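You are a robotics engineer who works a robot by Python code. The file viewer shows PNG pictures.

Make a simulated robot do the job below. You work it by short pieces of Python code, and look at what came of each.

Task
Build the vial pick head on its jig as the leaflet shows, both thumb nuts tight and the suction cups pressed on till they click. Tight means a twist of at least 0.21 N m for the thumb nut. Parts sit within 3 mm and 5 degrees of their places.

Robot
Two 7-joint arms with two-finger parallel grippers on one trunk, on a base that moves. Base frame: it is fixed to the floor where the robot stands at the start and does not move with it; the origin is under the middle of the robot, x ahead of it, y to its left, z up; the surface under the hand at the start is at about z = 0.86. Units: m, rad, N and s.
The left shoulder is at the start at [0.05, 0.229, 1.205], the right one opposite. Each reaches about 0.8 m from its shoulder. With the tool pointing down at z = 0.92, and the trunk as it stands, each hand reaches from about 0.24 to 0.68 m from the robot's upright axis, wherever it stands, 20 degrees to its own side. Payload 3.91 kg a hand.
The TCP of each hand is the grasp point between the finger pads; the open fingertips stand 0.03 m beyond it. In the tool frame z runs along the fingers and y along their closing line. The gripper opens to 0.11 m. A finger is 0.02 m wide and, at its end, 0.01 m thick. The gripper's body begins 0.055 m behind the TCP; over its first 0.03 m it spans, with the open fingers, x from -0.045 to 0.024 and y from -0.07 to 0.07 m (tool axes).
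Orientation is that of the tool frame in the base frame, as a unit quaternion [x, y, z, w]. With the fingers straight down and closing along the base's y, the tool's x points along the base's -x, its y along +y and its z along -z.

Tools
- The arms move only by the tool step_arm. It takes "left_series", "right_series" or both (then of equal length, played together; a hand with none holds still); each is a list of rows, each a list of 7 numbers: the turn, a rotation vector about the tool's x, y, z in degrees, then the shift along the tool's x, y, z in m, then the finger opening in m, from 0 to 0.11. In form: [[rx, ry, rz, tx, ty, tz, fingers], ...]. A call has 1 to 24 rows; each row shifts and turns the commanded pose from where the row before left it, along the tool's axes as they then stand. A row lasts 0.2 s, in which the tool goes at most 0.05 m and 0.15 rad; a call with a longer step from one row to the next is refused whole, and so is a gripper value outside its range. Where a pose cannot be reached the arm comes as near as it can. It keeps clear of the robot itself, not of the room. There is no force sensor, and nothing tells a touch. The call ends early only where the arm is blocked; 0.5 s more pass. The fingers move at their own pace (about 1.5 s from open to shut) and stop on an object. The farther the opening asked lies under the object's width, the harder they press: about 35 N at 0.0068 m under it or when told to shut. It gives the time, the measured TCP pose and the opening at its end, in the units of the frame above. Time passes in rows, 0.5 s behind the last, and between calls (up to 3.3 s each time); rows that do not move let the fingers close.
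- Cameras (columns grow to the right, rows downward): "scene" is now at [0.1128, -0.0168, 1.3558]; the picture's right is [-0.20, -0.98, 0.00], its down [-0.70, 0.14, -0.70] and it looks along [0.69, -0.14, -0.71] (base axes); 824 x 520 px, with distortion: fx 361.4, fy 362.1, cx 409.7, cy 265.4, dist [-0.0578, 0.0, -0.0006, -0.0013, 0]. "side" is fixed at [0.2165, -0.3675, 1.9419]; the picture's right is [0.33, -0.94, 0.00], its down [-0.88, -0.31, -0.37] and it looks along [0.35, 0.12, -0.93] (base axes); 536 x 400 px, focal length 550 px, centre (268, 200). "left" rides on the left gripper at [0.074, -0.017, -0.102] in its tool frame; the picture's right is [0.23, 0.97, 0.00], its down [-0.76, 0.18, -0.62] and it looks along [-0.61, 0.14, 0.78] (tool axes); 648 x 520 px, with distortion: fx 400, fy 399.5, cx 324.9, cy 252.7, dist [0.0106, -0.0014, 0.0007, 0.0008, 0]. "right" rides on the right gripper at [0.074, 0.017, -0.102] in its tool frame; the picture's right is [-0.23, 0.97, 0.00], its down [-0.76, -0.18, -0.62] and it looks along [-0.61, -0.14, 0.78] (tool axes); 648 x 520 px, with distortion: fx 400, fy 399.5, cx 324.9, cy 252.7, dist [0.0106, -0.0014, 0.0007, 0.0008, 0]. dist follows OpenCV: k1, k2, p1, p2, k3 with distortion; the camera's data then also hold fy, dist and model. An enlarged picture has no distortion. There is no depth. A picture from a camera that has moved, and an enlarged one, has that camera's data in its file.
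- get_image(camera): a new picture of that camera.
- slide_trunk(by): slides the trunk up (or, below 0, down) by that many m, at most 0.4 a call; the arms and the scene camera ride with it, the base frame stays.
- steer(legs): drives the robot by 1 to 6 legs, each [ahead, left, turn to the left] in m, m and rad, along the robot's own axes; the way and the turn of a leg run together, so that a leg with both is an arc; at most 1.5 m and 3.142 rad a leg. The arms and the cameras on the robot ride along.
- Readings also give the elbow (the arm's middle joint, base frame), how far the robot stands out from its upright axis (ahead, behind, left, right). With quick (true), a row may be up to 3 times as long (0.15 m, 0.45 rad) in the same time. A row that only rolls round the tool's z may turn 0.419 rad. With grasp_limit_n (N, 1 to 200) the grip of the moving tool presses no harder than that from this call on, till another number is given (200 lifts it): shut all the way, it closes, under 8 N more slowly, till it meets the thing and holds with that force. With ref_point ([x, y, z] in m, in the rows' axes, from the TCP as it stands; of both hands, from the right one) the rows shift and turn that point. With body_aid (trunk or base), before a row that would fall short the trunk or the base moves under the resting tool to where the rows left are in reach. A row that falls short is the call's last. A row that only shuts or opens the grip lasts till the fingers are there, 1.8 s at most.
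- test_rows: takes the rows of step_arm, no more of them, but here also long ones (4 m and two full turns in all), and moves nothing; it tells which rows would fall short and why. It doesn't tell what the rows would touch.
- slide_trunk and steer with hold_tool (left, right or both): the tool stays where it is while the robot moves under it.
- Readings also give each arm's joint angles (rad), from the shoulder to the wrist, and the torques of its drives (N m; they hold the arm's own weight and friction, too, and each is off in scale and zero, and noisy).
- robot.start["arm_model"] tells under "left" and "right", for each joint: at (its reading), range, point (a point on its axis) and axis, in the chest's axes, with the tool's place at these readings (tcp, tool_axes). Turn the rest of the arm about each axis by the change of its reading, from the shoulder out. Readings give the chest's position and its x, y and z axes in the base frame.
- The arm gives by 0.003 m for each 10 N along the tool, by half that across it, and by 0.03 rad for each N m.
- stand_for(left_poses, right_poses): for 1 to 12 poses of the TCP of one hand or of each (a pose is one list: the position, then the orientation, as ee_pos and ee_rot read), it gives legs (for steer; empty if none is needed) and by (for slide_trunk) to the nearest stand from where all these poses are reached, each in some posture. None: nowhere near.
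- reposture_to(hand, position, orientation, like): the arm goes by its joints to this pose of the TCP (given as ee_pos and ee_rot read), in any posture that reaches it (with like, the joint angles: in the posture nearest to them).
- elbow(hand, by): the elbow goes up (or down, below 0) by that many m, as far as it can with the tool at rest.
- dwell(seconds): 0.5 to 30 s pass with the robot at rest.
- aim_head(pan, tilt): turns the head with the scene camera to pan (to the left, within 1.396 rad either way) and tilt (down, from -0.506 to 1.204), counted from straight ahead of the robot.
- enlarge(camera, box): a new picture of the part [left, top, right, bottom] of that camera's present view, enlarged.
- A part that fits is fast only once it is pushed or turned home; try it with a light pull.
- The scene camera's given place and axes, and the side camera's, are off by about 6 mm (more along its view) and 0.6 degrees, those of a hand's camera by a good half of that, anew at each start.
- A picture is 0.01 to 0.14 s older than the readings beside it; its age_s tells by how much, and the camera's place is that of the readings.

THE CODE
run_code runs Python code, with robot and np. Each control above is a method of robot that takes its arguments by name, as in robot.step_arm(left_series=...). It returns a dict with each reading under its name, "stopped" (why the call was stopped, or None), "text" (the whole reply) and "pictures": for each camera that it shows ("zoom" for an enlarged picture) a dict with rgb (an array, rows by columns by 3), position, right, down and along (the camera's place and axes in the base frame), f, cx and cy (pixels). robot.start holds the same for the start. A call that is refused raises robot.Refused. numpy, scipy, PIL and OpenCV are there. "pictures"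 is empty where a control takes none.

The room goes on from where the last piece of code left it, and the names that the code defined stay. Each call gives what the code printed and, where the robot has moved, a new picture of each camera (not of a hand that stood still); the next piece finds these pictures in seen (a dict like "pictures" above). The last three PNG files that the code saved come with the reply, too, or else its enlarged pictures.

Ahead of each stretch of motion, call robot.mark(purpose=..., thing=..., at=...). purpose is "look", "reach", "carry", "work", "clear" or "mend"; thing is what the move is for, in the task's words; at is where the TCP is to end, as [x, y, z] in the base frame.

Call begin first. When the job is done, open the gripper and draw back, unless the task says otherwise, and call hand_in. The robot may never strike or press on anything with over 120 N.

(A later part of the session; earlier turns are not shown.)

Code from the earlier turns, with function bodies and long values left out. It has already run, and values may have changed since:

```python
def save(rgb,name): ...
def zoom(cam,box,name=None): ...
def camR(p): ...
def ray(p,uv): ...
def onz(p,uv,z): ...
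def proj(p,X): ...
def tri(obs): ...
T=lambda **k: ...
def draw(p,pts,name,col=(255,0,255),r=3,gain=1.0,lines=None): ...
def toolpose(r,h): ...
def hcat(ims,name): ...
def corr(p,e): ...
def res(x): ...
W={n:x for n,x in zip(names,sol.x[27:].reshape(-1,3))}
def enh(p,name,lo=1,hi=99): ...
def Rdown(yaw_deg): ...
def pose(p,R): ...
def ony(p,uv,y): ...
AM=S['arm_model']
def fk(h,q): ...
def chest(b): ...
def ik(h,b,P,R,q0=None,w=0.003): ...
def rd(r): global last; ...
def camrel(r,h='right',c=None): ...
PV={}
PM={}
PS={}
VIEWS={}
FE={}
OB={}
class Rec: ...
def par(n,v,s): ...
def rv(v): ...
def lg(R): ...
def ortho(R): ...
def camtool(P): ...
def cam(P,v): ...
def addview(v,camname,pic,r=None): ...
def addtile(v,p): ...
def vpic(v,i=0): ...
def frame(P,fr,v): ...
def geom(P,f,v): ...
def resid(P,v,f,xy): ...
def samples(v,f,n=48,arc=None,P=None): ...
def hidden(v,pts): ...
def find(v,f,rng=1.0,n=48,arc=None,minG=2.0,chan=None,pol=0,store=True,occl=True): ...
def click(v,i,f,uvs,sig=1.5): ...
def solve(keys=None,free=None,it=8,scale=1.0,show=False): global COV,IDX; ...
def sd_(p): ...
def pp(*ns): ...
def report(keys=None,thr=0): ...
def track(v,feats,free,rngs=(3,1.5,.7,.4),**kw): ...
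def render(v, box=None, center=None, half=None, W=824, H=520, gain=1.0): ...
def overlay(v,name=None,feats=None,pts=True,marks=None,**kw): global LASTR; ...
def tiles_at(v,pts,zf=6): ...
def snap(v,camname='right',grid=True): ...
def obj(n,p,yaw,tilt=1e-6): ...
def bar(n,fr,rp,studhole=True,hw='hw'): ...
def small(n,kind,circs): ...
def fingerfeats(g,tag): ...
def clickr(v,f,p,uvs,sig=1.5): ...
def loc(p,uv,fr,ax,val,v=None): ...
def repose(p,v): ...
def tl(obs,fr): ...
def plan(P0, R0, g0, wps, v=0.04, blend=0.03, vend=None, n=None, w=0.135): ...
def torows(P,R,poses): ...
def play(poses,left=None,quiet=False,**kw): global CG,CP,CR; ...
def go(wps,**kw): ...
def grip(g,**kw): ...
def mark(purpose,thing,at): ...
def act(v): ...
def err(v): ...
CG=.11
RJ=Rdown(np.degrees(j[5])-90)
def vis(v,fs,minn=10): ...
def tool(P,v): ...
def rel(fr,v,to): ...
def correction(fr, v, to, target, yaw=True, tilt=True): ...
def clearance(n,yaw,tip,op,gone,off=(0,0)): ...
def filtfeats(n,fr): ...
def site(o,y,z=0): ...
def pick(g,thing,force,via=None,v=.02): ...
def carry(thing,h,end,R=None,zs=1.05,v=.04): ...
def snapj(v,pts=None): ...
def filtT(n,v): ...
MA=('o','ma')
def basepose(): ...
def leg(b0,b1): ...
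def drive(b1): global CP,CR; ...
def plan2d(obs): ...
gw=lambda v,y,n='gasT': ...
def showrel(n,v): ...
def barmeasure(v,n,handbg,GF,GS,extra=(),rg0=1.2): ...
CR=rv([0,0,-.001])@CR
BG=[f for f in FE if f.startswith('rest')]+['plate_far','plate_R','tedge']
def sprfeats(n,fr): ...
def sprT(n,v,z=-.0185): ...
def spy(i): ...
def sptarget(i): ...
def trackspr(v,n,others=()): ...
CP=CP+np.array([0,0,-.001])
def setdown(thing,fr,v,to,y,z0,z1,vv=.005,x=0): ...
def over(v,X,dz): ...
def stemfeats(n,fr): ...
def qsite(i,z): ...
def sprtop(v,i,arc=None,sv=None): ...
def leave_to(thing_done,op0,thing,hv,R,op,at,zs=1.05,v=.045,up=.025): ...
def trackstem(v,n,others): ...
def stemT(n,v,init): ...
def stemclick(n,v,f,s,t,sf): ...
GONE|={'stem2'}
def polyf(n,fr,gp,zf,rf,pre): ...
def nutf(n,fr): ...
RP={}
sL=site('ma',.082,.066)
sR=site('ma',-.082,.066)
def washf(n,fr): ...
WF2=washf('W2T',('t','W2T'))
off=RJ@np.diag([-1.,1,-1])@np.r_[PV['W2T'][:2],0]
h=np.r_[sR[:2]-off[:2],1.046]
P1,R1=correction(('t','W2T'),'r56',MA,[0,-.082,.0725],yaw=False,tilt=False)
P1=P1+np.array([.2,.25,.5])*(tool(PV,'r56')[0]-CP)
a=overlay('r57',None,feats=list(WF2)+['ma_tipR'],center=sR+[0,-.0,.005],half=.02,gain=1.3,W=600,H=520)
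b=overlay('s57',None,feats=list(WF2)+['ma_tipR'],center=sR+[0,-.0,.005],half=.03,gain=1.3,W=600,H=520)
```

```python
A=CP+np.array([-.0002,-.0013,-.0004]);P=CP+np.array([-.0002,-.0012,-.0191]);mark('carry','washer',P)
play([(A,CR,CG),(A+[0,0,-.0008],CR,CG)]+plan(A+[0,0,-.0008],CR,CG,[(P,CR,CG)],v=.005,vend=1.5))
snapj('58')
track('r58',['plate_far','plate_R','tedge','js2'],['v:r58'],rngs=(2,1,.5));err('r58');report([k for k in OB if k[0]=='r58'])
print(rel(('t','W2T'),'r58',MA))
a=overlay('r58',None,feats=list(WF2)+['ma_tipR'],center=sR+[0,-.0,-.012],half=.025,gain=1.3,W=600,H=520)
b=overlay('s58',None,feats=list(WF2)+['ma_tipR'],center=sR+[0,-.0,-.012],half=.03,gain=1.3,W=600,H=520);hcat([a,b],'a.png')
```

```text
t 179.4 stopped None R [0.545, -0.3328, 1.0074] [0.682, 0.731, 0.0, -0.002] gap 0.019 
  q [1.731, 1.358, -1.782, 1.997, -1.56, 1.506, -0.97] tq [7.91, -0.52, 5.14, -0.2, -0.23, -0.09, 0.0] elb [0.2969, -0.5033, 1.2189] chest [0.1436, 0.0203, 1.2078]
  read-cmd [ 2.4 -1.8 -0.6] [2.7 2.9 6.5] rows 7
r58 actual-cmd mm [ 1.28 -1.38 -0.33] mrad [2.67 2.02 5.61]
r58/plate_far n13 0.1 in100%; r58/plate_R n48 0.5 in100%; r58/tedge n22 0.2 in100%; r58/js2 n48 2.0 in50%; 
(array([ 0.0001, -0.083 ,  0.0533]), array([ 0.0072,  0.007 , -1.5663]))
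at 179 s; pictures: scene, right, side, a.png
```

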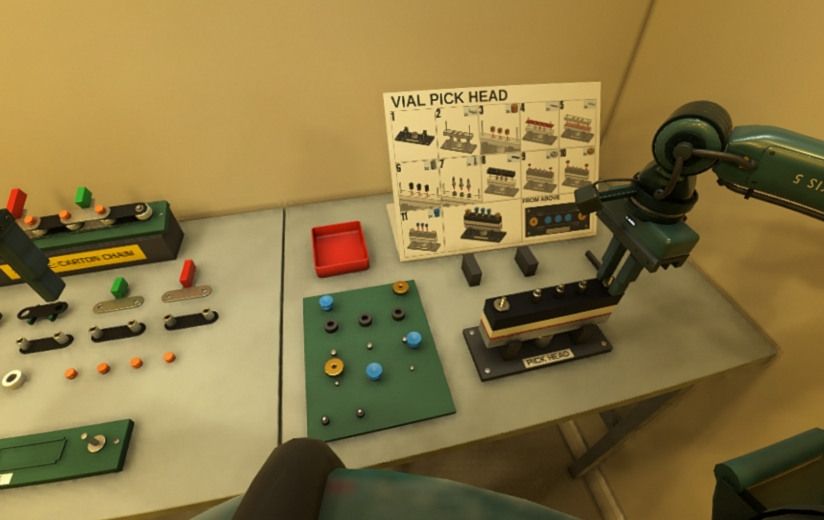

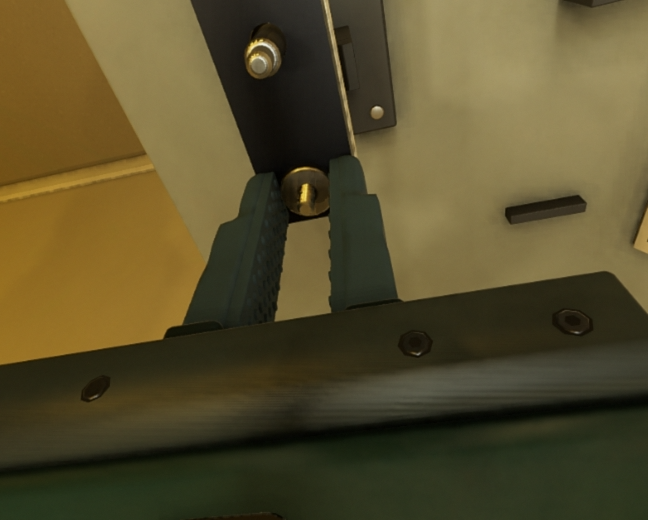

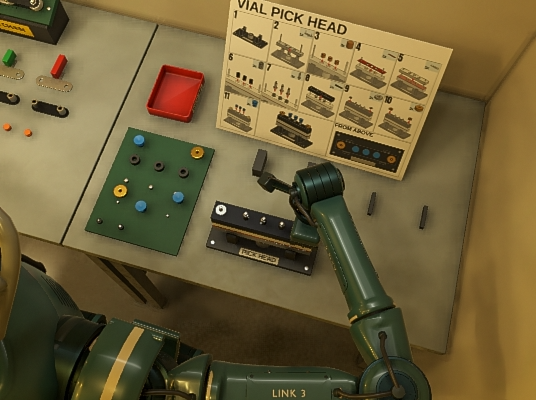

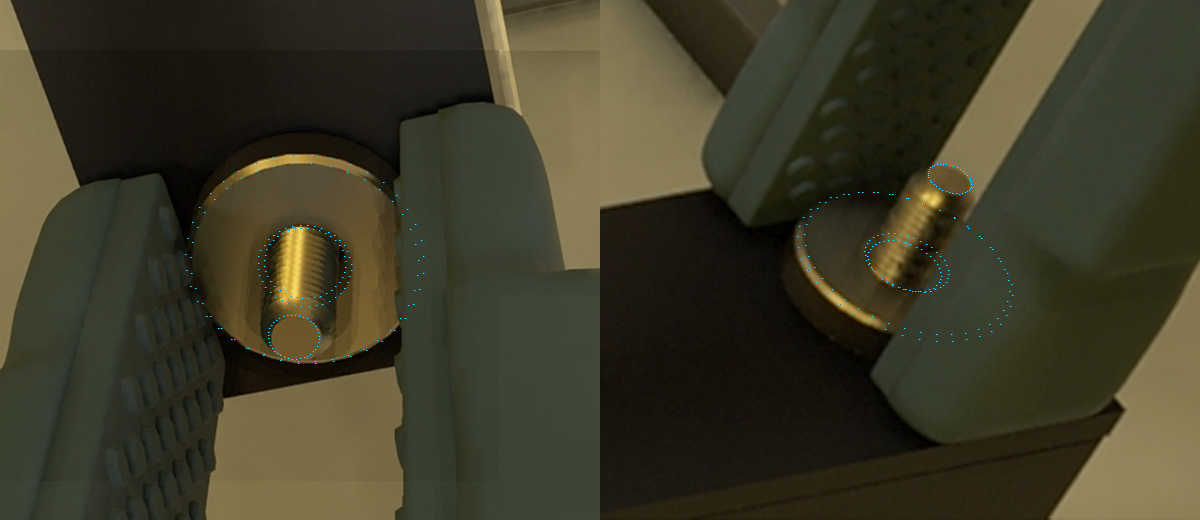

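```python
def clickray(v,pic,uv):
    d=pic['along']+pic['right']*(uv[0]-pic['cx'])/pic['f']+pic['down']*(uv[1]-pic['cy'])/pic['f'];return pic['position'],d/np.linalg.norm(d)
def onz(pic,uv,z):
    c,d=clickray(None,pic,uv);return c+d*(z-c[2])/d[2]
for v,uvs,ox in(('r42',[(213,155),(318,166),(408,218),(107,258)],0),('r27',[(1073,277),(1075,379),(953,492),(864,483),(784,427),(730,331),(717,225)],600)):
    for z in(.882,):
        Q=np.array([onz(RP[v],(u-ox,w),z) for u,w in uvs]);d=Q[:,:2]-[.5344,.0668];print(v,np.round(np.linalg.norm(d,axis=1)*1000,1),np.round(np.degrees(np.arctan2(d[:,1],d[:,0]))%30,1))
tiles_at('s58',[W['nut1'],W['nut2'],W['cup1'],W['cup2'],W['cup3']])
a=overlay('s58',None,feats=[],center=W['nut1']-[0,0,.005],half=.022,W=600,H=600,gain=1.3);RP['s58a']=LASTR
b=overlay('s58',None,feats=[],center=W['nut2']-[0,0,.005],half=.022,W=600,H=600,gain=1.3);RP['s58b']=LASTR
hcat([a,b],'a.png')
for v in VIEWS:
    if v[0]=='r':
        c,R=cam(PV,v)
        for n in('nut1','nut2'):
            a=(W[n]-c)@R;u=400*a[0]/a[2]+325;w=400*a[1]/a[2]+253
            if a[2]>0 and 20<u<630 and 20<w<300 and not hidden(v,W[n][None])[0]:print(v,n,round(u),round(w),round(np.degrees(np.arccos((c-W[n])[2]/np.linalg.norm(c-W[n])))))
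```

```text
r42 [13.  13.3 13.6 12.3] [27.8 26.4 27.9 26.4]
r27 [13.7 13.6 12.5 12.2 12.  11.8 12.3] [29.1  1.3  3.   1.9  0.8 27.5 25.6]
r6 nut2 598 174 42
r12 nut1 486 179 35
r27 nut1 207 28 17
r27 nut2 540 234 44
r36 nut2 426 144 27
r39 nut1 90 53 30
r39 nut2 433 240 39
r42 nut1 157 176 35
at 179 s; pictures: a.png
```

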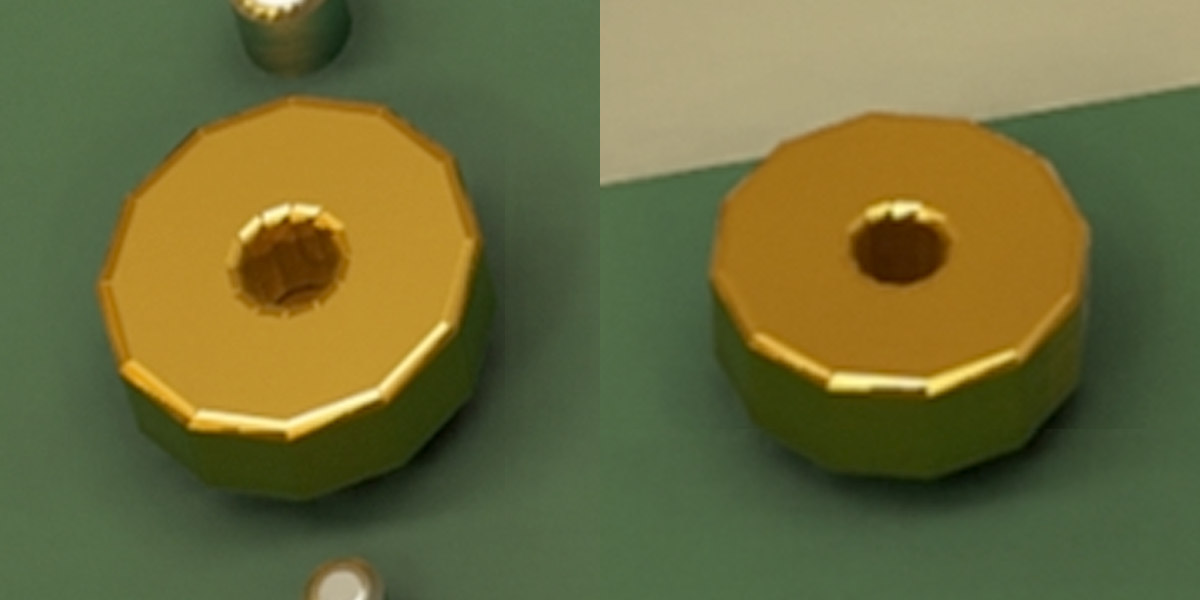

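```python
par('gnut',[.0124,.0131,-.0007,-.0095,.0040],[.001,.001,.0003,.003,.001])
def nutfeats(n,fr,v,bottom=True):
    p,R=frame(PV,fr,v);c=cam(PV,v)[0];w=R.T@(c-p);az=np.arctan2(w[1],w[0]);el=np.arctan2(w[2],np.hypot(w[0],w[1]));F={}
    for k in range(12):
        cs=np.cos(k*np.pi/6-az);kk=dict(arc=(.15,.85))
        if cs>.55:
            F['%s_c%d'%(n,k)]=kk;F['%s_t%d'%(n,k)]=kk
            if bottom:F['%s_b%d'%(n,k)]=kk
        elif cs>-.3:F['%s_t%d'%(n,k)]=kk if False else None
        elif cs*np.cos(el)+np.sin(el)>.05:F['%s_c%d'%(n,k)]=kk
        else:F['%s_t%d'%(n,k)]=kk
        if -.3<cs<=.55:F.pop('%s_t%d'%(n,k));F['%s_c%d'%(n,k)]=kk
    return F
par('N1',[.5346,.0660,.882,0,0,np.radians(13)],[.003,.003,.003,1e-6,1e-6,.2])
uvs=[(755,333),(831,375),(928,378),(1014,347)];Q=np.array([onz(RP['s58b'],(u-600,w),.882) for u,w in uvs]);c2=onz(RP['s58b'],(300,245),.882);d=Q[:,:2]-c2[:2];a2=np.degrees(np.arctan2(d[:,1],d[:,0]))%30;print(c2,a2)
par('N2',[c2[0],c2[1],.882,0,0,np.radians(np.median(a2)-15)],[.003,.003,.003,1e-6,1e-6,.2])
NV={'N1':['r12','r27','r39','r42'],'N2':['r27','r36','r39']}
for rg in(1.0,.5,.3):
    ks=[]
    for n,vs in NV.items():
        for v in vs:
            for f,k in nutfeats(n,('o',n),v).items():
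                if rg>.6 and '_t' in f:continue
                if find(v,f,rg,n=12,**k):ks.append((v,f))
    solve(ks,['N1','N2']+(['gnut'] if rg<1 else []),scale=4*rg)
pp('N1','N2','gnut')
ims=[overlay(v,None,feats=list(nutfeats(n,('o',n),v)),center=PV[n][:3]-[0,0,.004],half=.02,W=400,H=400,gain=1.3) for n,v in(('N1','r12'),('N1','r42'),('N1','r39'))];hcat(ims,'a.png')
ims=[overlay(v,None,feats=list(nutfeats(n,('o',n),v)),center=PV[n][:3]-[0,0,.004],half=.02,W=400,H=400,gain=1.3) for n,v in(('N2','r27'),('N2','r36'),('N2','r39'))];hcat(ims,'b.png')
```

```text
[ 0.6721 -0.0501  0.882 ] [ 0.1352 29.9016  0.7724  1.482 ]
N1 [535.02  66.54 882.12   0.     0.   234.38] +- [0.01 0.01 0.03 0.   0.   2.93]
N2 [ 671.84  -49.56  883.03    0.      0.   -192.39] +- [0.01 0.02 0.04 0.   0.   3.79]
gnut [ 12.67  13.15  -0.85 -10.51   4.  ] +- [0.02 0.   0.03 0.04 1.  ]
at 179 s; pictures: a.png, b.png
```

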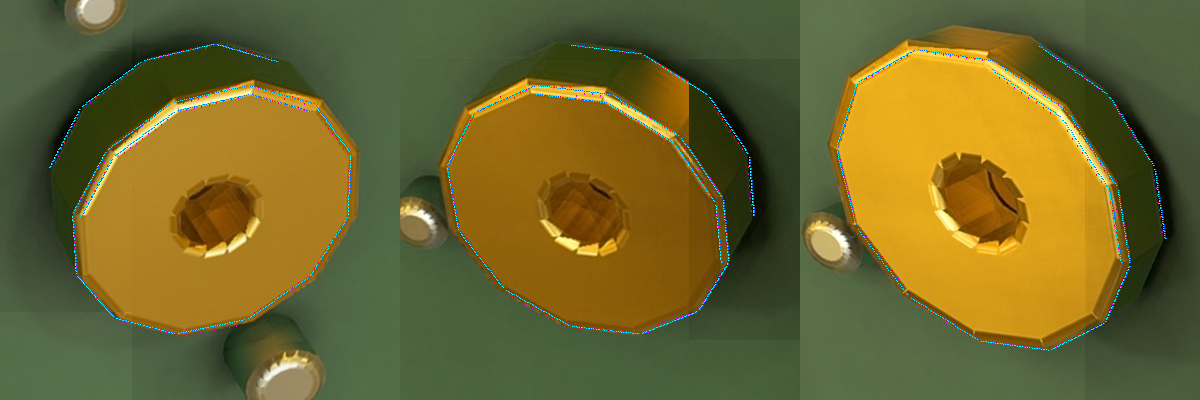

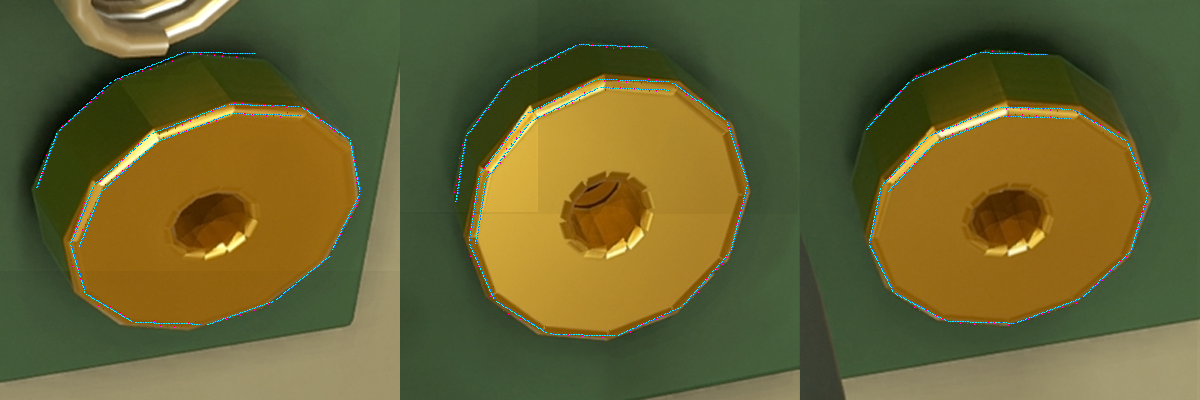

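```python
print(np.round(AM['right']['range'],3),[ (y,clearance('nut1',y,.004,.037,GONE)) for y in(13.4,43.4,-16.6)])
Rn=Rdown(13.4);n1=np.r_[PV['N1'][:2],.9018]
leave_to('washer',.029,'thumb nut',np.r_[n1[:2],.932],Rn,.037,n1,zs=1.05,up=.022)
snap('r59')
PV['gnut'][:]=PM['gnut'][:]=[.0126,.0135,-.0009,-.0103,.0042];PS['gnut'][:]=[.0002,.0002,.0002,.0005,.0005]
overlay('r59','a.png',feats=list(nutfeats('N1',('o','N1'),'r59'))+['N1_h'],center=PV['N1'][:3],half=.035,gain=1.3)
```

```text
[[-1.152  2.967]
 [-0.401  2.566]
 [-2.566  2.566]
 [ 0.035  2.513]
 [-2.862  2.862]
 [-2.007  2.007]
 [-3.002  3.002]] [(13.4, (np.float64(0.014602841460698505), 'cup1')), (43.4, (np.float64(0.0055520057451010655), 'pB')), (-16.6, (np.float64(0.01151758362300346), 'pB'))]
t 184.6 stopped None R [0.5349, 0.0668, 0.9323] [-0.117, 0.993, 0.001, 0.001] gap 0.0364 
  q [1.557, 0.154, -1.812, 1.674, -1.611, 1.328, -1.819] tq [13.5, 0.54, 5.3, -0.28, -0.13, -0.05, -0.02] elb [0.5096, -0.2241, 1.1958] chest [0.1436, 0.0196, 1.202]
  read-cmd [-0.1  0.3  0.3] [ 2.2 -1.8  0.7] rows 18
at 185 s; pictures: scene, right, side, a.png
```

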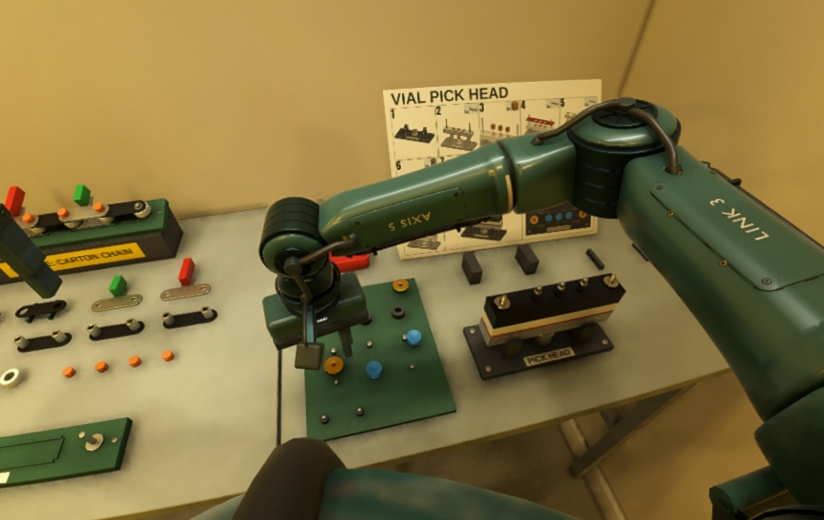

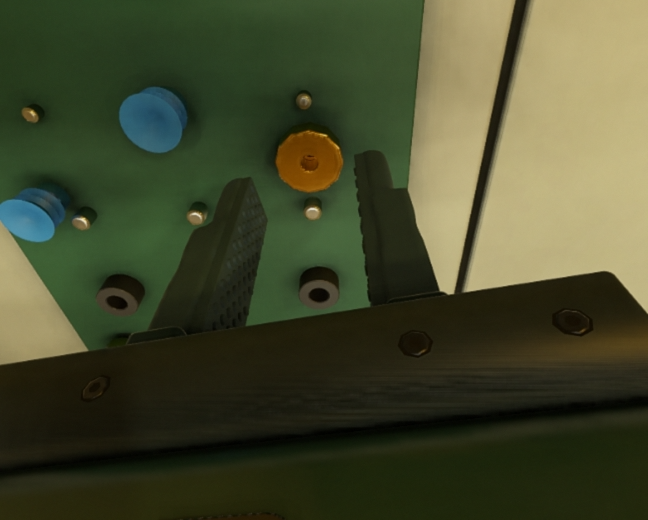

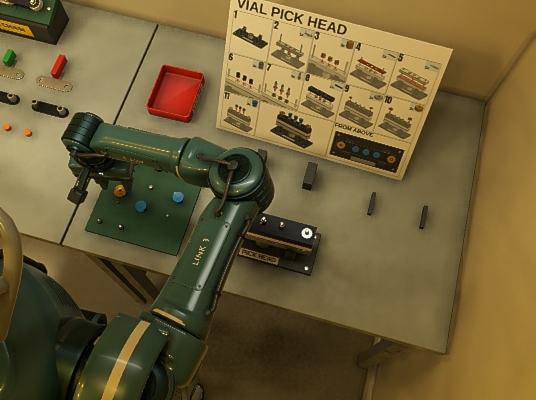

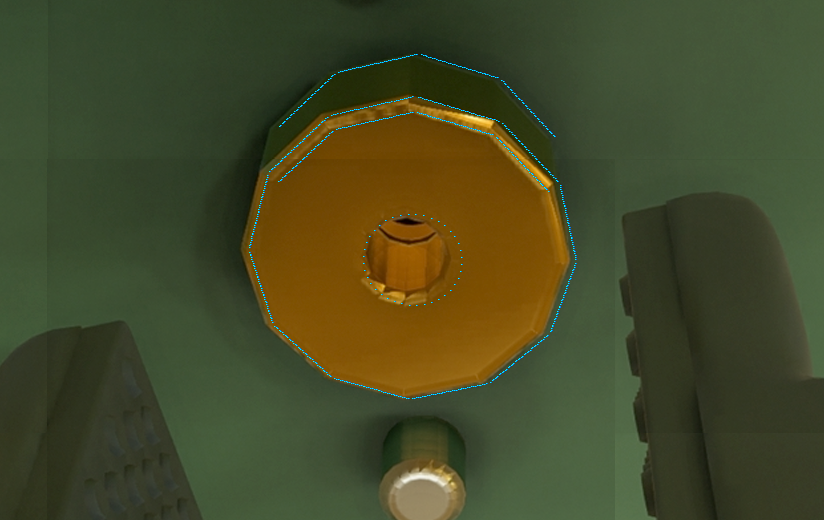

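```python
track('r59',['cup1','cup2'],['v:r59'],rngs=(1.5,.7,.4));err('r59')
PV['N1'][:2]=PM['N1'][:2]=PV['N1'][:2]+[0,-.0003]
NV={'N1':['r12','r39','r42','r59'],'N2':['r27','r36','r39']}
for rg in(.7,.4,.25):
    ks=[('r59','cup1'),('r59','cup2')]
    for n,vs in NV.items():
        for v in vs:
            for f,k in nutfeats(n,('o',n),v).items():
                if '_t' in f:continue
                if find(v,f,rg,n=12,**k):ks.append((v,f))
    solve(ks,['N1','N2','v:r59'],scale=4*rg)
pp('N1','N2');err('r59')
def nutfit(v,n,fr,free,rngs=(.7,.4,.25),bottom=True,extra=()):
    for k in[k for k in OB if k[0]==v and k[1].startswith(n+'_')]:OB.pop(k)
    for rg in rngs:
        ks=[(v,f) for f,k in nutfeats(n,fr,v,bottom).items() if '_t' not in f and find(v,f,rg,n=12,**k)]
        solve(ks+list(extra),free,scale=4*rg)
    return [k[1] for k in ks]
par('N1x',PV['N1'],[.001,.001,.0002,1e-6,1e-6,.05]);nutf('N1x',('o','N1x'));F=nutfit('r59','N1x',('o','N1x'),['N1x']);pp('N1x')
overlay('r59','a.png',feats=F+['N1x_h'],center=PV['N1'][:3],half=.03,gain=1.3)
g=over('r59',PV['N1x'][:3],.0197);print(g,np.degrees(PV['N1x'][5]))
```

```text
r59 actual-cmd mm [0.2  0.91 0.25] mrad [ 2.68 -1.41  4.82]
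N1 [534.91  66.94 882.5    0.     0.   237.01] +- [0.01 0.01 0.01 0.   0.   2.83]
N2 [ 672.03  -50.22  882.25    0.      0.   -223.9 ] +- [0.02 0.03 0.04 0.   0.   4.34]
r59 actual-cmd mm [0.21 0.85 0.29] mrad [ 3.2  -0.9   4.94]
N1x [535.    66.93 882.3    0.     0.   237.35] +- [0.04 0.01 0.08 0.   0.   4.55]
[0.5349 0.0665 0.9018] 13.5989004575672
at 185 s; pictures: a.png
```

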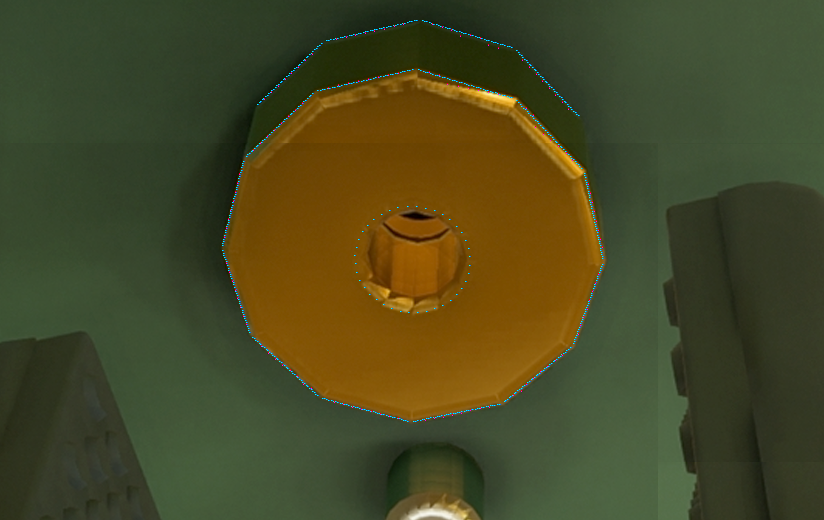

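```python
pick(g,'thumb nut',12,v=.014)
snap('r60')
par('N1T',[0,0,-.0197,0,0,0],[.002,.0005,.0004,.004,.01,.03]);nutf('N1T',('t','N1T'))
F=nutfit('r60','N1T',('t','N1T'),['N1T'],rngs=(1.2,.5,.25));pp('N1T')
overlay('r60','b.png',feats=F+['N1T_h'],center=PV['N1'][:3],half=.03,gain=1.3)
assert .024<last['right_finger_gap']<.028
RS=Rdown(52);off=RS@np.diag([-1.,1,-1])@np.r_[PV['N1T'][:2],0]
h=np.r_[sL[:2]-off[:2],1.062];mark('carry','thumb nut',np.r_[h[:2],1.028])
a=CP+[0,0,.03]
go([(a,CR,CG),(np.r_[a[:2],1.066],CR,CG),(np.r_[h[:2],1.066],RS,CG),(h,RS,CG)],blend=[.01,.07,.004],v=.045)
GONE.add('nut1')
snapj('61')
F=nutfit('r61','N1T',('t','N1T'),['N1T'],rngs=(.6,.4,.25));pp('N1T')
overlay('r61','a.png',feats=F+['ma_tipL','U2_n','js0','js1'],center=sL+[0,0,.005],half=.05,gain=1.3)
```

```text
t 186.9 stopped None R [0.5347, 0.0655, 0.9016] [-0.118, 0.993, 0.001, 0.001] gap 0.0266 
  q [1.506, 0.143, -1.85, 1.648, -1.662, 1.286, -1.82] tq [13.37, -0.03, 5.18, -0.01, -0.08, 0.0, -0.02] elb [0.5122, -0.218, 1.1763] chest [0.1436, 0.0196, 1.202]
  read-cmd [-0.2 -1.  -0.2] [ 2.2 -1.8  2.7] rows 1
N1T [  0.36  -0.21 -19.81  18.91  12.09  15.42] +- [0.04 0.02 0.08 2.4  2.15 4.82]
t 189.6 stopped None R [0.5336, -0.1684, 1.0618] [-0.438, 0.899, -0.001, 0.001] gap 0.0266 
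  q [1.74, 0.948, -1.604, 2.11, -1.436, 1.609, -2.85] tq [10.83, 0.52, 4.88, -1.44, -0.15, -0.05, -0.05] elb [0.4055, -0.4414, 1.2407] chest [0.1435, 0.0208, 1.2062]
  read-cmd [ 1.  -1.2 -0.2] [-0.9 -2.7 -0.8] rows 11
N1T [  0.66  -0.36 -20.35  17.69  14.01  18.48] +- [0.04 0.02 0.09 2.34 2.32 4.85]
at 190 s; pictures: scene, right, side, b.png, a.png
```

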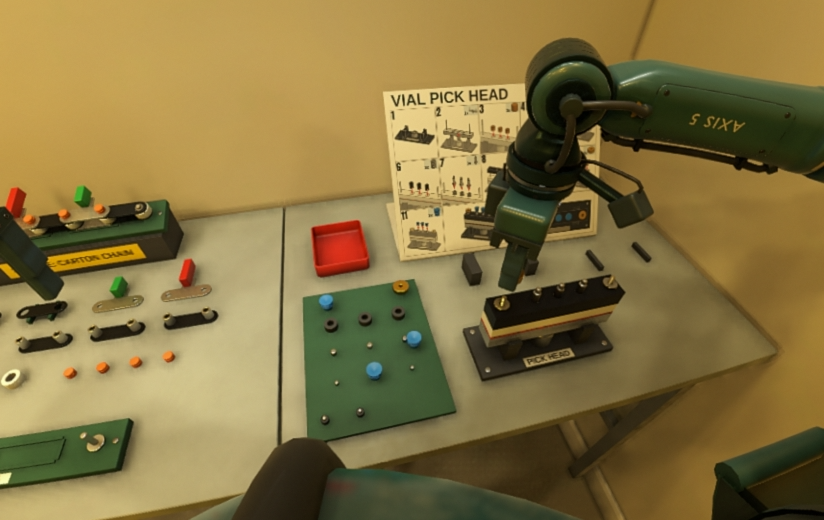

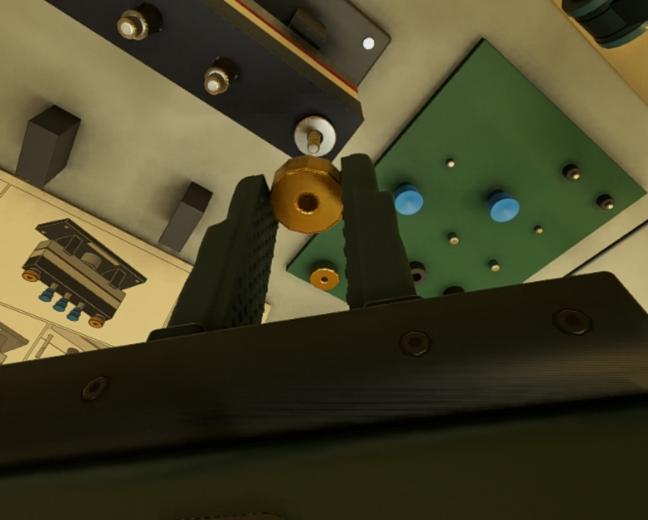

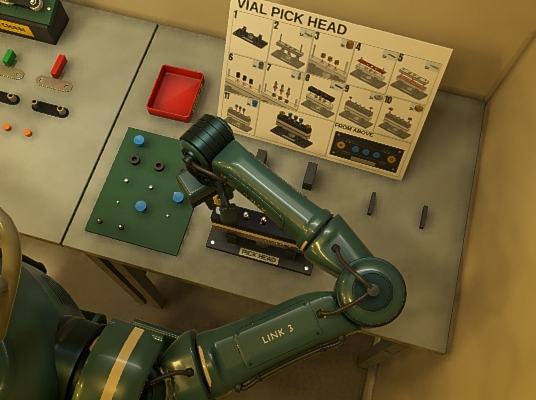

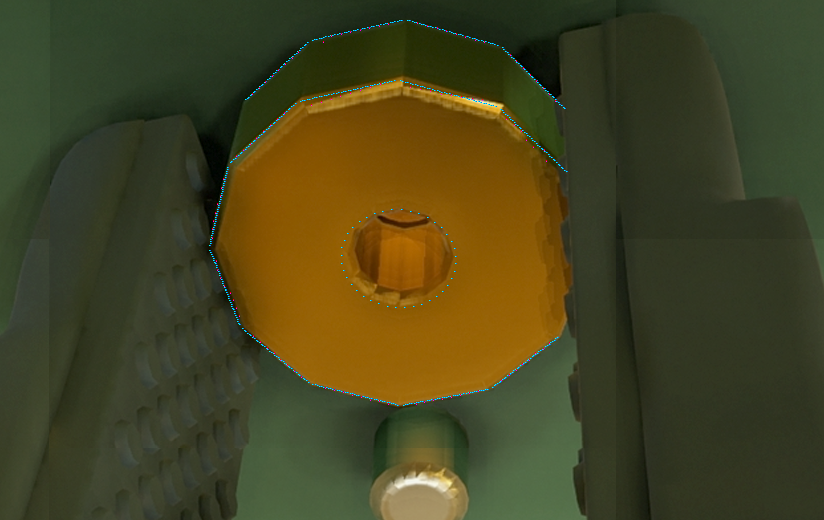

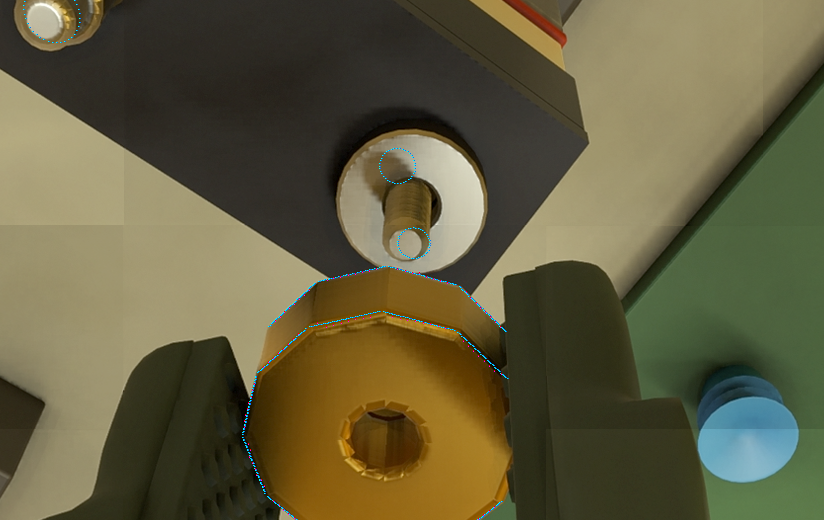

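```python
par('N1T',[0.0004,0,-.0198,0,0,0],[.002,.0003,.0004,1e-6,.003,.03])
F=nutfit('r61','N1T',('t','N1T'),['N1T'],rngs=(.6,.4,.25));pp('N1T');report([('r61',f) for f in F])
track('r61',{'js0':{},'ma_tipL':{},'cup1':{},'cup2':{},'restL_far':{},'restL_right':{}},['v:r61'],rngs=(1.5,.8,.4));err('r61');report([k for k in OB if k[0]=='r61' and k[1][0]!='N'])
print(rel(('t','N1T'),'r61',MA))
# washer on the stud
par('WL',[0,.082,.0515,0,0,0],[.001,.001,.001,1e-6,1e-6,1e-6]);WLF=washf('WL',('c',MA,'WL'))
track('r61',{'WL_o':{}},['WL'],rngs=(1,.4,.25));pp('WL')
a=overlay('r61',None,feats=F+['ma_tipL','N1T_h','WL_o'],center=sL+[0,0,.008],half=.028,gain=1.3,W=600,H=700)
b=overlay('s61',None,feats=F+['ma_tipL','WL_o'],center=sL+[0,0,.015],half=.04,gain=1.3,W=600,H=700);hcat([a,b],'a.png')
def spin(P,R,g,deg,dz=0,c=(0,0),step=23.5,ramp=True):
    # poses turning clockwise (seen from above, deg>0) about the vertical through the tool point c (upright tool axes)
    n=int(np.ceil(abs(deg)/step))
    while True:
        w=np.ones(n)
        if ramp and n>3:w[0]=w[-1]=.55
        if np.abs(w/w.sum()*deg).max()<=step:break
        n+=1
    s=np.cumsum(w)/w.sum();U=np.diag([-1.,1,-1]);C=P+R@U@np.r_[c,0];out=[]
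    for k in s:
        Rk=rv([0,0,-np.radians(deg)*k])@R;out.append((C-Rk@U@np.r_[c,0]+[0,0,dz*k],Rk,g))
    return out
ps=plan(CP,CR,CG,[(CP-[0,0,.035],CR,CG)],v=.03);ps+=spin(*ps[-1],330,-.001,(.0004,0))
r=robot.test_rows(right_series=torows(CP,CR,ps));print(r['text'])
```

```text
N1T [  0.66  -0.23 -20.61   0.    -5.61   5.44] +- [0.04 0.02 0.08 0.   1.91 4.76]
r61/N1T_c0 n8 0.8 in62%; r61/N1T_c1 n8 0.3 in100%; r61/N1T_c4 n7 1.2 in100%; r61/N1T_b4 n8 0.1 in100%; r61/N1T_c5 n8 5.0 in12%; r61/N1T_b5 n8 0.7 in87%; r61/N1T_c6 n8 7.2 in25%; r61/N1T_b6 n8 0.7 in87%; r61/N1T_c7 n8 0.8 in100%; r61/N1T_b7 n8 0.7 in100%; r61/N1T_c8 n8 2.7 in37%; r61/N1T_c9 n8 2.5 in12%; r61/N1T_c10 n8 0.6 in100%; r61/N1T_c11 n8 0.2 in100%; 
r61 actual-cmd mm [ 0.17 -0.71 -0.05] mrad [-2.14 -3.67  0.42]
r61/js0 n26 1.9 in53%; r61/ma_tipL n48 0.3 in97%; r61/cup1 n48 0.1 in100%; r61/cup2 n25 0.4 in100%; r61/restL_far n48 0.1 in100%; r61/restL_right n48 0.7 in62%; 
(array([0.0004, 0.0814, 0.1127]), array([-0.0014, -0.0076,  0.8494]))
WL [-0.16 82.12 53.96  0.    0.    0.  ] +- [0.19 0.12 0.51 0.   0.   0.  ]
every row is in reach
at 190 s; pictures: scene, side, a.png
```

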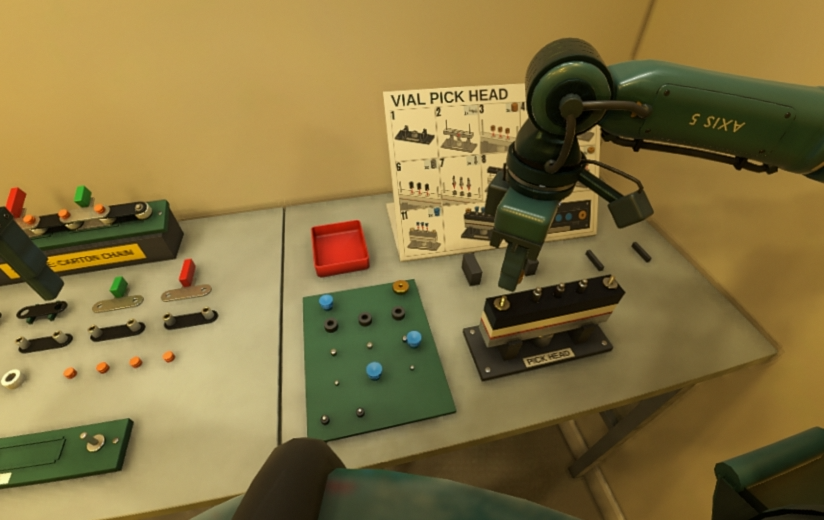

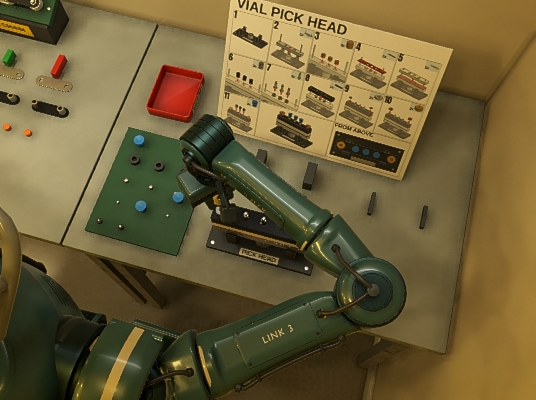

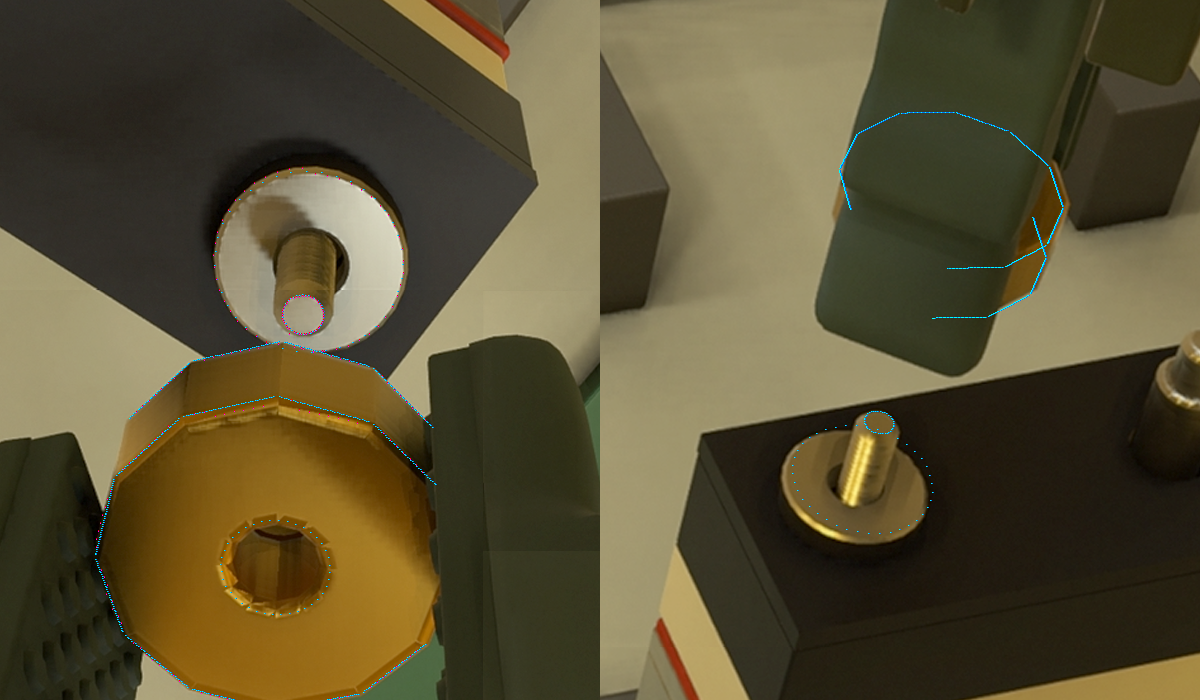

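```python
par('WL',[0.0005,.0825,.0512,0,0,0],[.001,.001,.001,1e-6,1e-6,1e-6])
for rg in(.8,.4,.25):
    find('r61','WL_o',rg);find('s61','WL_o',rg*1.3,arc=[(60,130),(200,300)]);find('s61','ma_tipL',rg)
    solve([k for k in OB if k[0]=='s61']+[('r61','WL_o')],['WL','v:s61'],scale=4*rg)
pp('WL')
par('N1T',[0.0001,0,-.0196,0,0,0],[.002,.0003,.0006,1e-6,.002,.03])
allF=[f for f in FE if f.startswith('N1T_c') or f.startswith('N1T_b')]
a=overlay('r61',None,feats=F+['ma_tipL','N1T_h','WL_o'],center=sL+[0,0,.025],half=.02,gain=1.3,W=600,H=700,pts=False)
b=overlay('s61',None,feats=allF+['ma_tipL','WL_o'],center=sL+[0,0,.02],half=.03,gain=1.3,W=600,H=700);hcat([a,b],'a.png')
```

```text
WL [ 0.34 82.58 52.62  0.    0.    0.  ] +- [0.06 0.04 0.14 0.   0.   0.  ]
at 190 s; pictures: a.png
```

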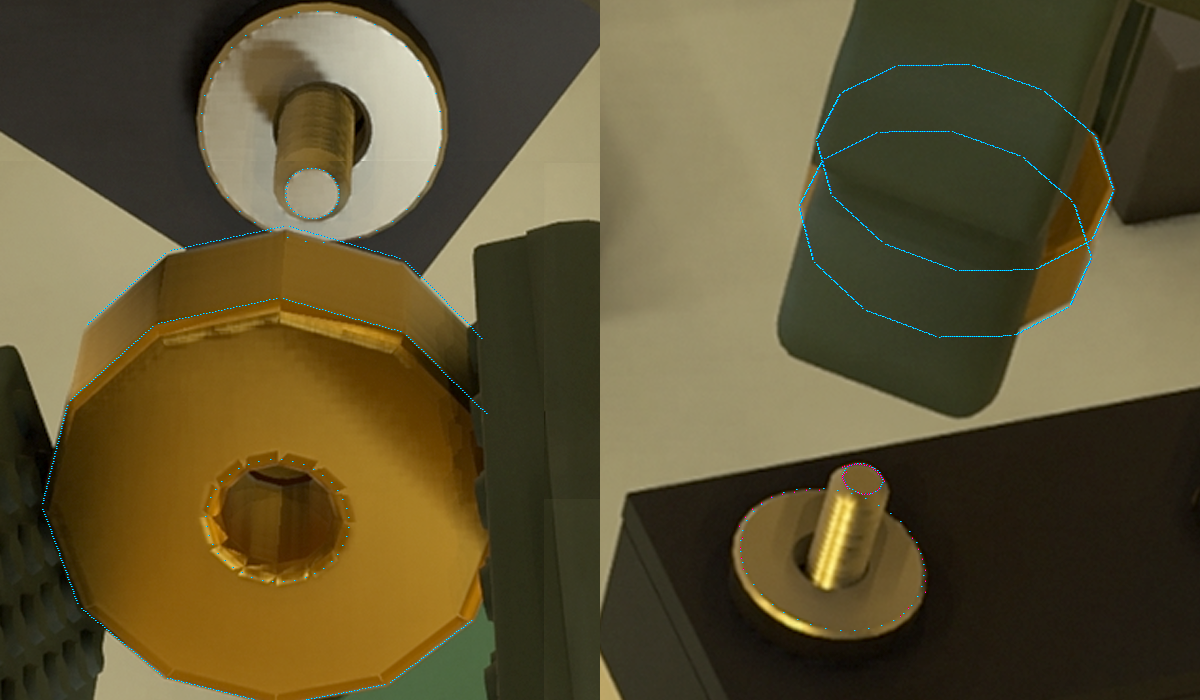

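```python
NT=('t','N1T');print(rel(NT,'r61',MA))
P1,R1=correction(NT,'r61',MA,[0,.082,.0818],yaw=False,tilt=False);P1=P1+np.array([.3,.5,.5])*(tool(PV,'r61')[0]-CP);print(P1-CP)
mark('carry','thumb nut',P1);go([(P1,R1,CG)],v=.012)
snapj('62')
REF=['js0','js1','js2','js3','cup1','cup2','cup3']+BG
def reg(v,feats=None,rngs=(1.5,.8,.4)):
    track(v,feats or REF,['v:'+v],rngs=rngs);err(v);report([k for k in OB if k[0]==v and k[1][0]!='N'],1.5)
reg('r62',['js0','cup1','cup2','restL_far','restL_right']);print(rel(NT,'r62',MA))
a=overlay('r62',None,feats=F+['ma_tipL','N1T_h','WL_o'],center=sL+[0,0,.005],half=.025,gain=1.3,W=600,H=600,pts=False)
b=overlay('s62',None,feats=allF+['ma_tipL','WL_o'],center=sL+[0,0,.0],half=.03,gain=1.3,W=600,H=600);hcat([a,b],'a.png')
overlay('r62','c.png',box=0)
```

```text
(array([-0.0001,  0.0812,  0.1137]), array([-0.0037, -0.0023,  0.844 ]))
[ 0.0001  0.0005 -0.0319]
t 191.1 stopped None R [0.5337, -0.1662, 1.0289] [-0.438, 0.899, -0.001, 0.0] gap 0.0266 
  q [1.672, 0.946, -1.639, 2.119, -1.515, 1.553, -2.845] tq [10.51, -0.19, 4.94, -0.5, -0.16, -0.02, -0.05] elb [0.4076, -0.4386, 1.2231] chest [0.1434, 0.0207, 1.2062]
  read-cmd [ 1.   0.5 -1.2] [-1.8 -0.9 -0.8] rows 5
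r62 actual-cmd mm [ 1.04  0.16 -0.83] mrad [-0.12 -0.82 -0.1 ]
r62/js0 n34 1.8 in58%; 
(array([0.0009, 0.0825, 0.081 ]), array([-0.0005, -0.0007,  0.8435]))
at 191 s; pictures: scene, right, side, a.png, c.png
```

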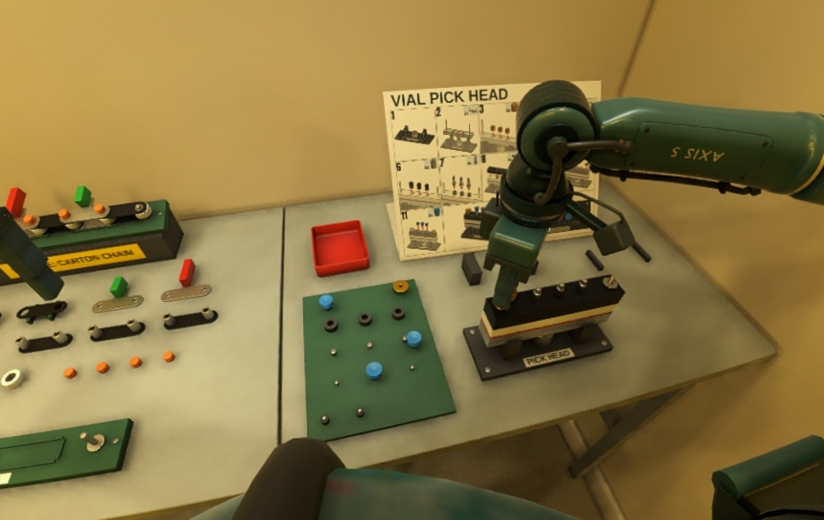

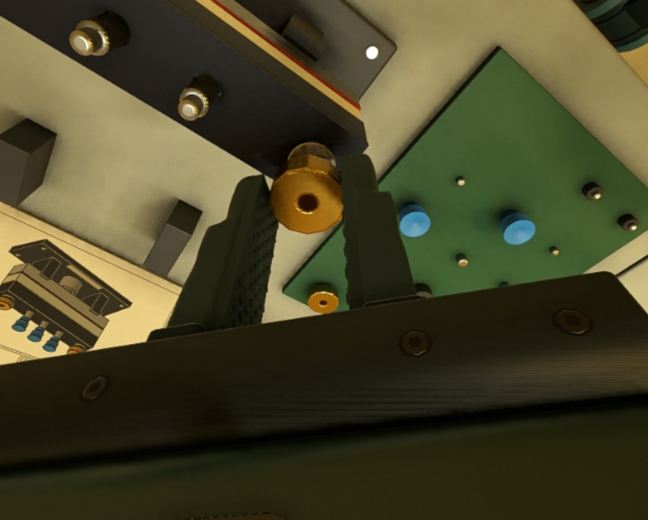

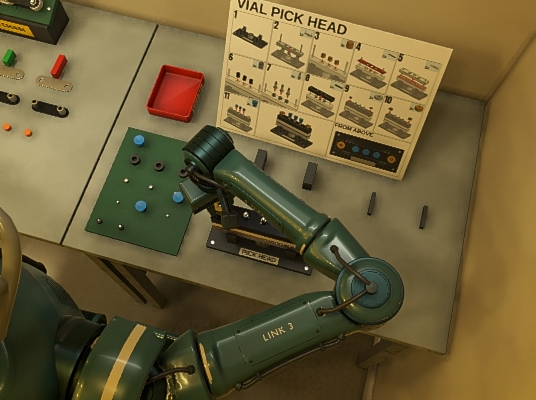

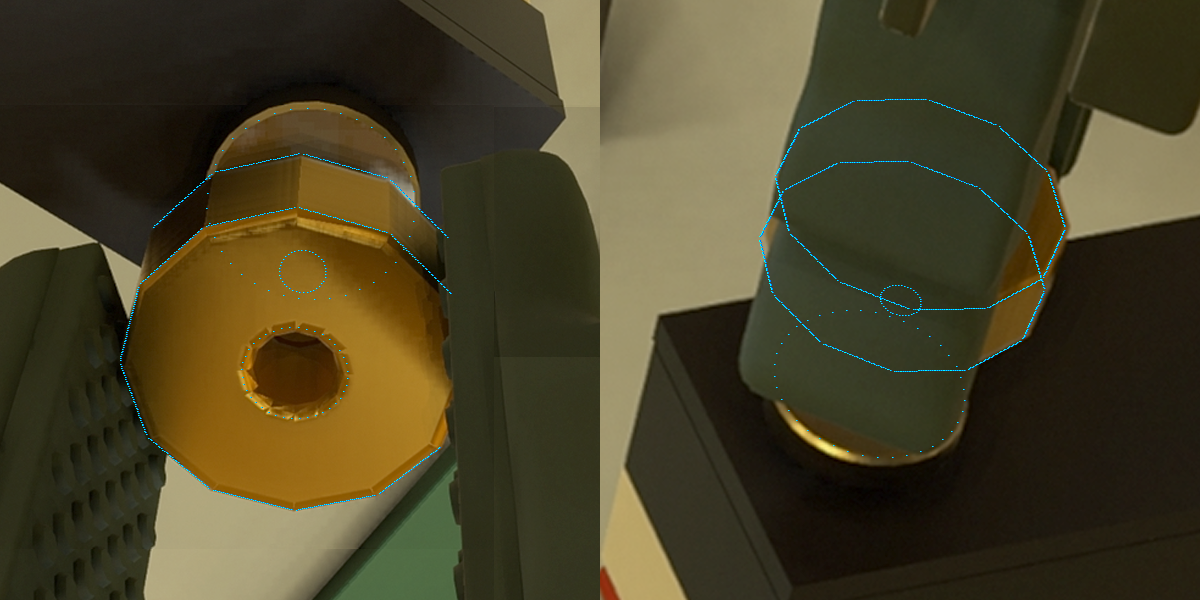

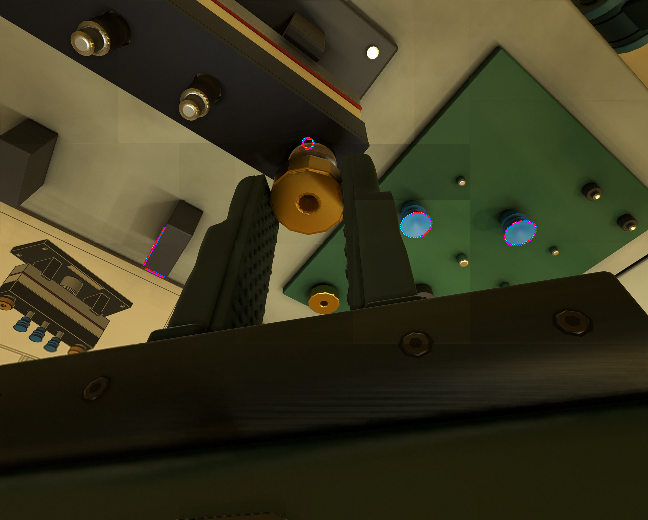

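```python
for v in('r61','r62'):OB.pop((v,'js0'),None)
for i,y in enumerate((-.034,0,.034)):
    par('V%d'%i,[0,y,.0702,0,0,0],[.001,.001,.001,1e-6,1e-6,1e-6]);FE['V%d_t'%i]=('circle',('c',MA,'V%d'%i),lambda P:(0,0,0,P['nipr'][0]))
par('nipr',[.0022],[.0003])
par('tb',[0,0,.0474,0,0,0],[.001,.001,.001,1e-6,1e-6,.01]);TB=('c',MA,'tb');par('tbg',[.018,.098],[.0003,.0003])
FE['tb_F']=('line',TB,lambda P:((P['tbg'][0],-.098,0),(P['tbg'][0],.098,0)));FE['tb_N']=('line',TB,lambda P:((-P['tbg'][0],-.098,0),(-P['tbg'][0],.098,0)))
FE['tb_L']=('line',TB,lambda P:((-.018,P['tbg'][1],0),(.018,P['tbg'][1],0)));FE['tb_R']=('line',TB,lambda P:((-.018,-P['tbg'][1],0),(.018,-P['tbg'][1],0)))
reg('r61',['js1','ma_tipL','cup1','cup2','restL_far','restL_right'])
reg('r62',['js1','cup1','cup2','restL_far','restL_right'])
for rg in(1,.5,.3):
    ks=[]
    for v,fs in(('r61',['V1_t','V2_t','tb_F','tb_L','WL_o']),('r62',['V1_t','V2_t','tb_F']),('r57',['V0_t','tb_N']),('r58',['V0_t','tb_N','tb_R']),('r56',['V0_t','tb_N']),('r51',['tb_N']),('r52',['tb_N']),('s49',['V0_t','V1_t','V2_t','tb_F','tb_R'])):
        for f in fs:
            if find(v,f,rg,n=60):ks.append((v,f))
    ks+=[k for k in OB if k[0] in('r61','r62') and k[1][0] not in 'N']+[('s61','WL_o')]
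    solve(list(set(ks)),['V0','V1','V2','nipr','tb','tbg','v:r61','v:r62','WL'],scale=4*rg)
pp('V0','V1','V2','nipr','tb','tbg','WL');err('r61');err('r62');report(list(set(ks)),1.2)
print(rel(NT,'r62',MA))
overlay('r62','a.png',center=site('ma',.05,.05),half=.075,gain=1.3,W=1100,H=600)
```

```text
r61 actual-cmd mm [ 0.06 -1.17 31.76] mrad [-1.9  -3.9   0.63]
r61/js1 n48 1.5 in70%; 
r62 actual-cmd mm [ 1.24  0.05 -0.78] mrad [ 0.1  -0.09  0.55]
r62/js1 n48 2.1 in50%; 
V0 [ -0.09 -34.37  70.31   0.     0.     0.  ] +- [0.02 0.02 0.08 0.   0.   0.  ]
V1 [-0.49  0.11 70.96  0.    0.    0.  ] +- [0.09 0.08 0.17 0.   0.   0.  ]
V2 [-0.41 34.09 70.81  0.    0.    0.  ] +- [0.08 0.05 0.14 0.   0.   0.  ]
nipr [2.09] +- [0.01]
tb [-0.06 -0.24 46.53  0.    0.    3.46] +- [0.03 0.04 0.15 0.   0.   0.21]
tbg [18.31 98.42] +- [0.06 0.07]
WL [ 0.37 82.57 52.62  0.    0.    0.  ] +- [0.06 0.04 0.13 0.   0.   0.  ]
r61 actual-cmd mm [ 0.09 -1.14 31.74] mrad [-1.99 -3.81  0.66]
r62 actual-cmd mm [ 1.25 -0.15 -0.82] mrad [ 1.03 -0.2   0.89]
r56/V0_t n60 2.0 in50%; r57/V0_t n60 2.2 in46%; r61/V2_t n60 1.3 in63%; s49/V2_t n56 1.2 in78%; r61/js1 n48 1.6 in70%; r62/V2_t n60 1.6 in60%; r58/V0_t n56 2.3 in42%; r62/js1 n48 2.0 in47%; 
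(array([0.0011, 0.0822, 0.081 ]), array([ 0.0008, -0.0007,  0.8444]))
at 191 s; pictures: a.png
```

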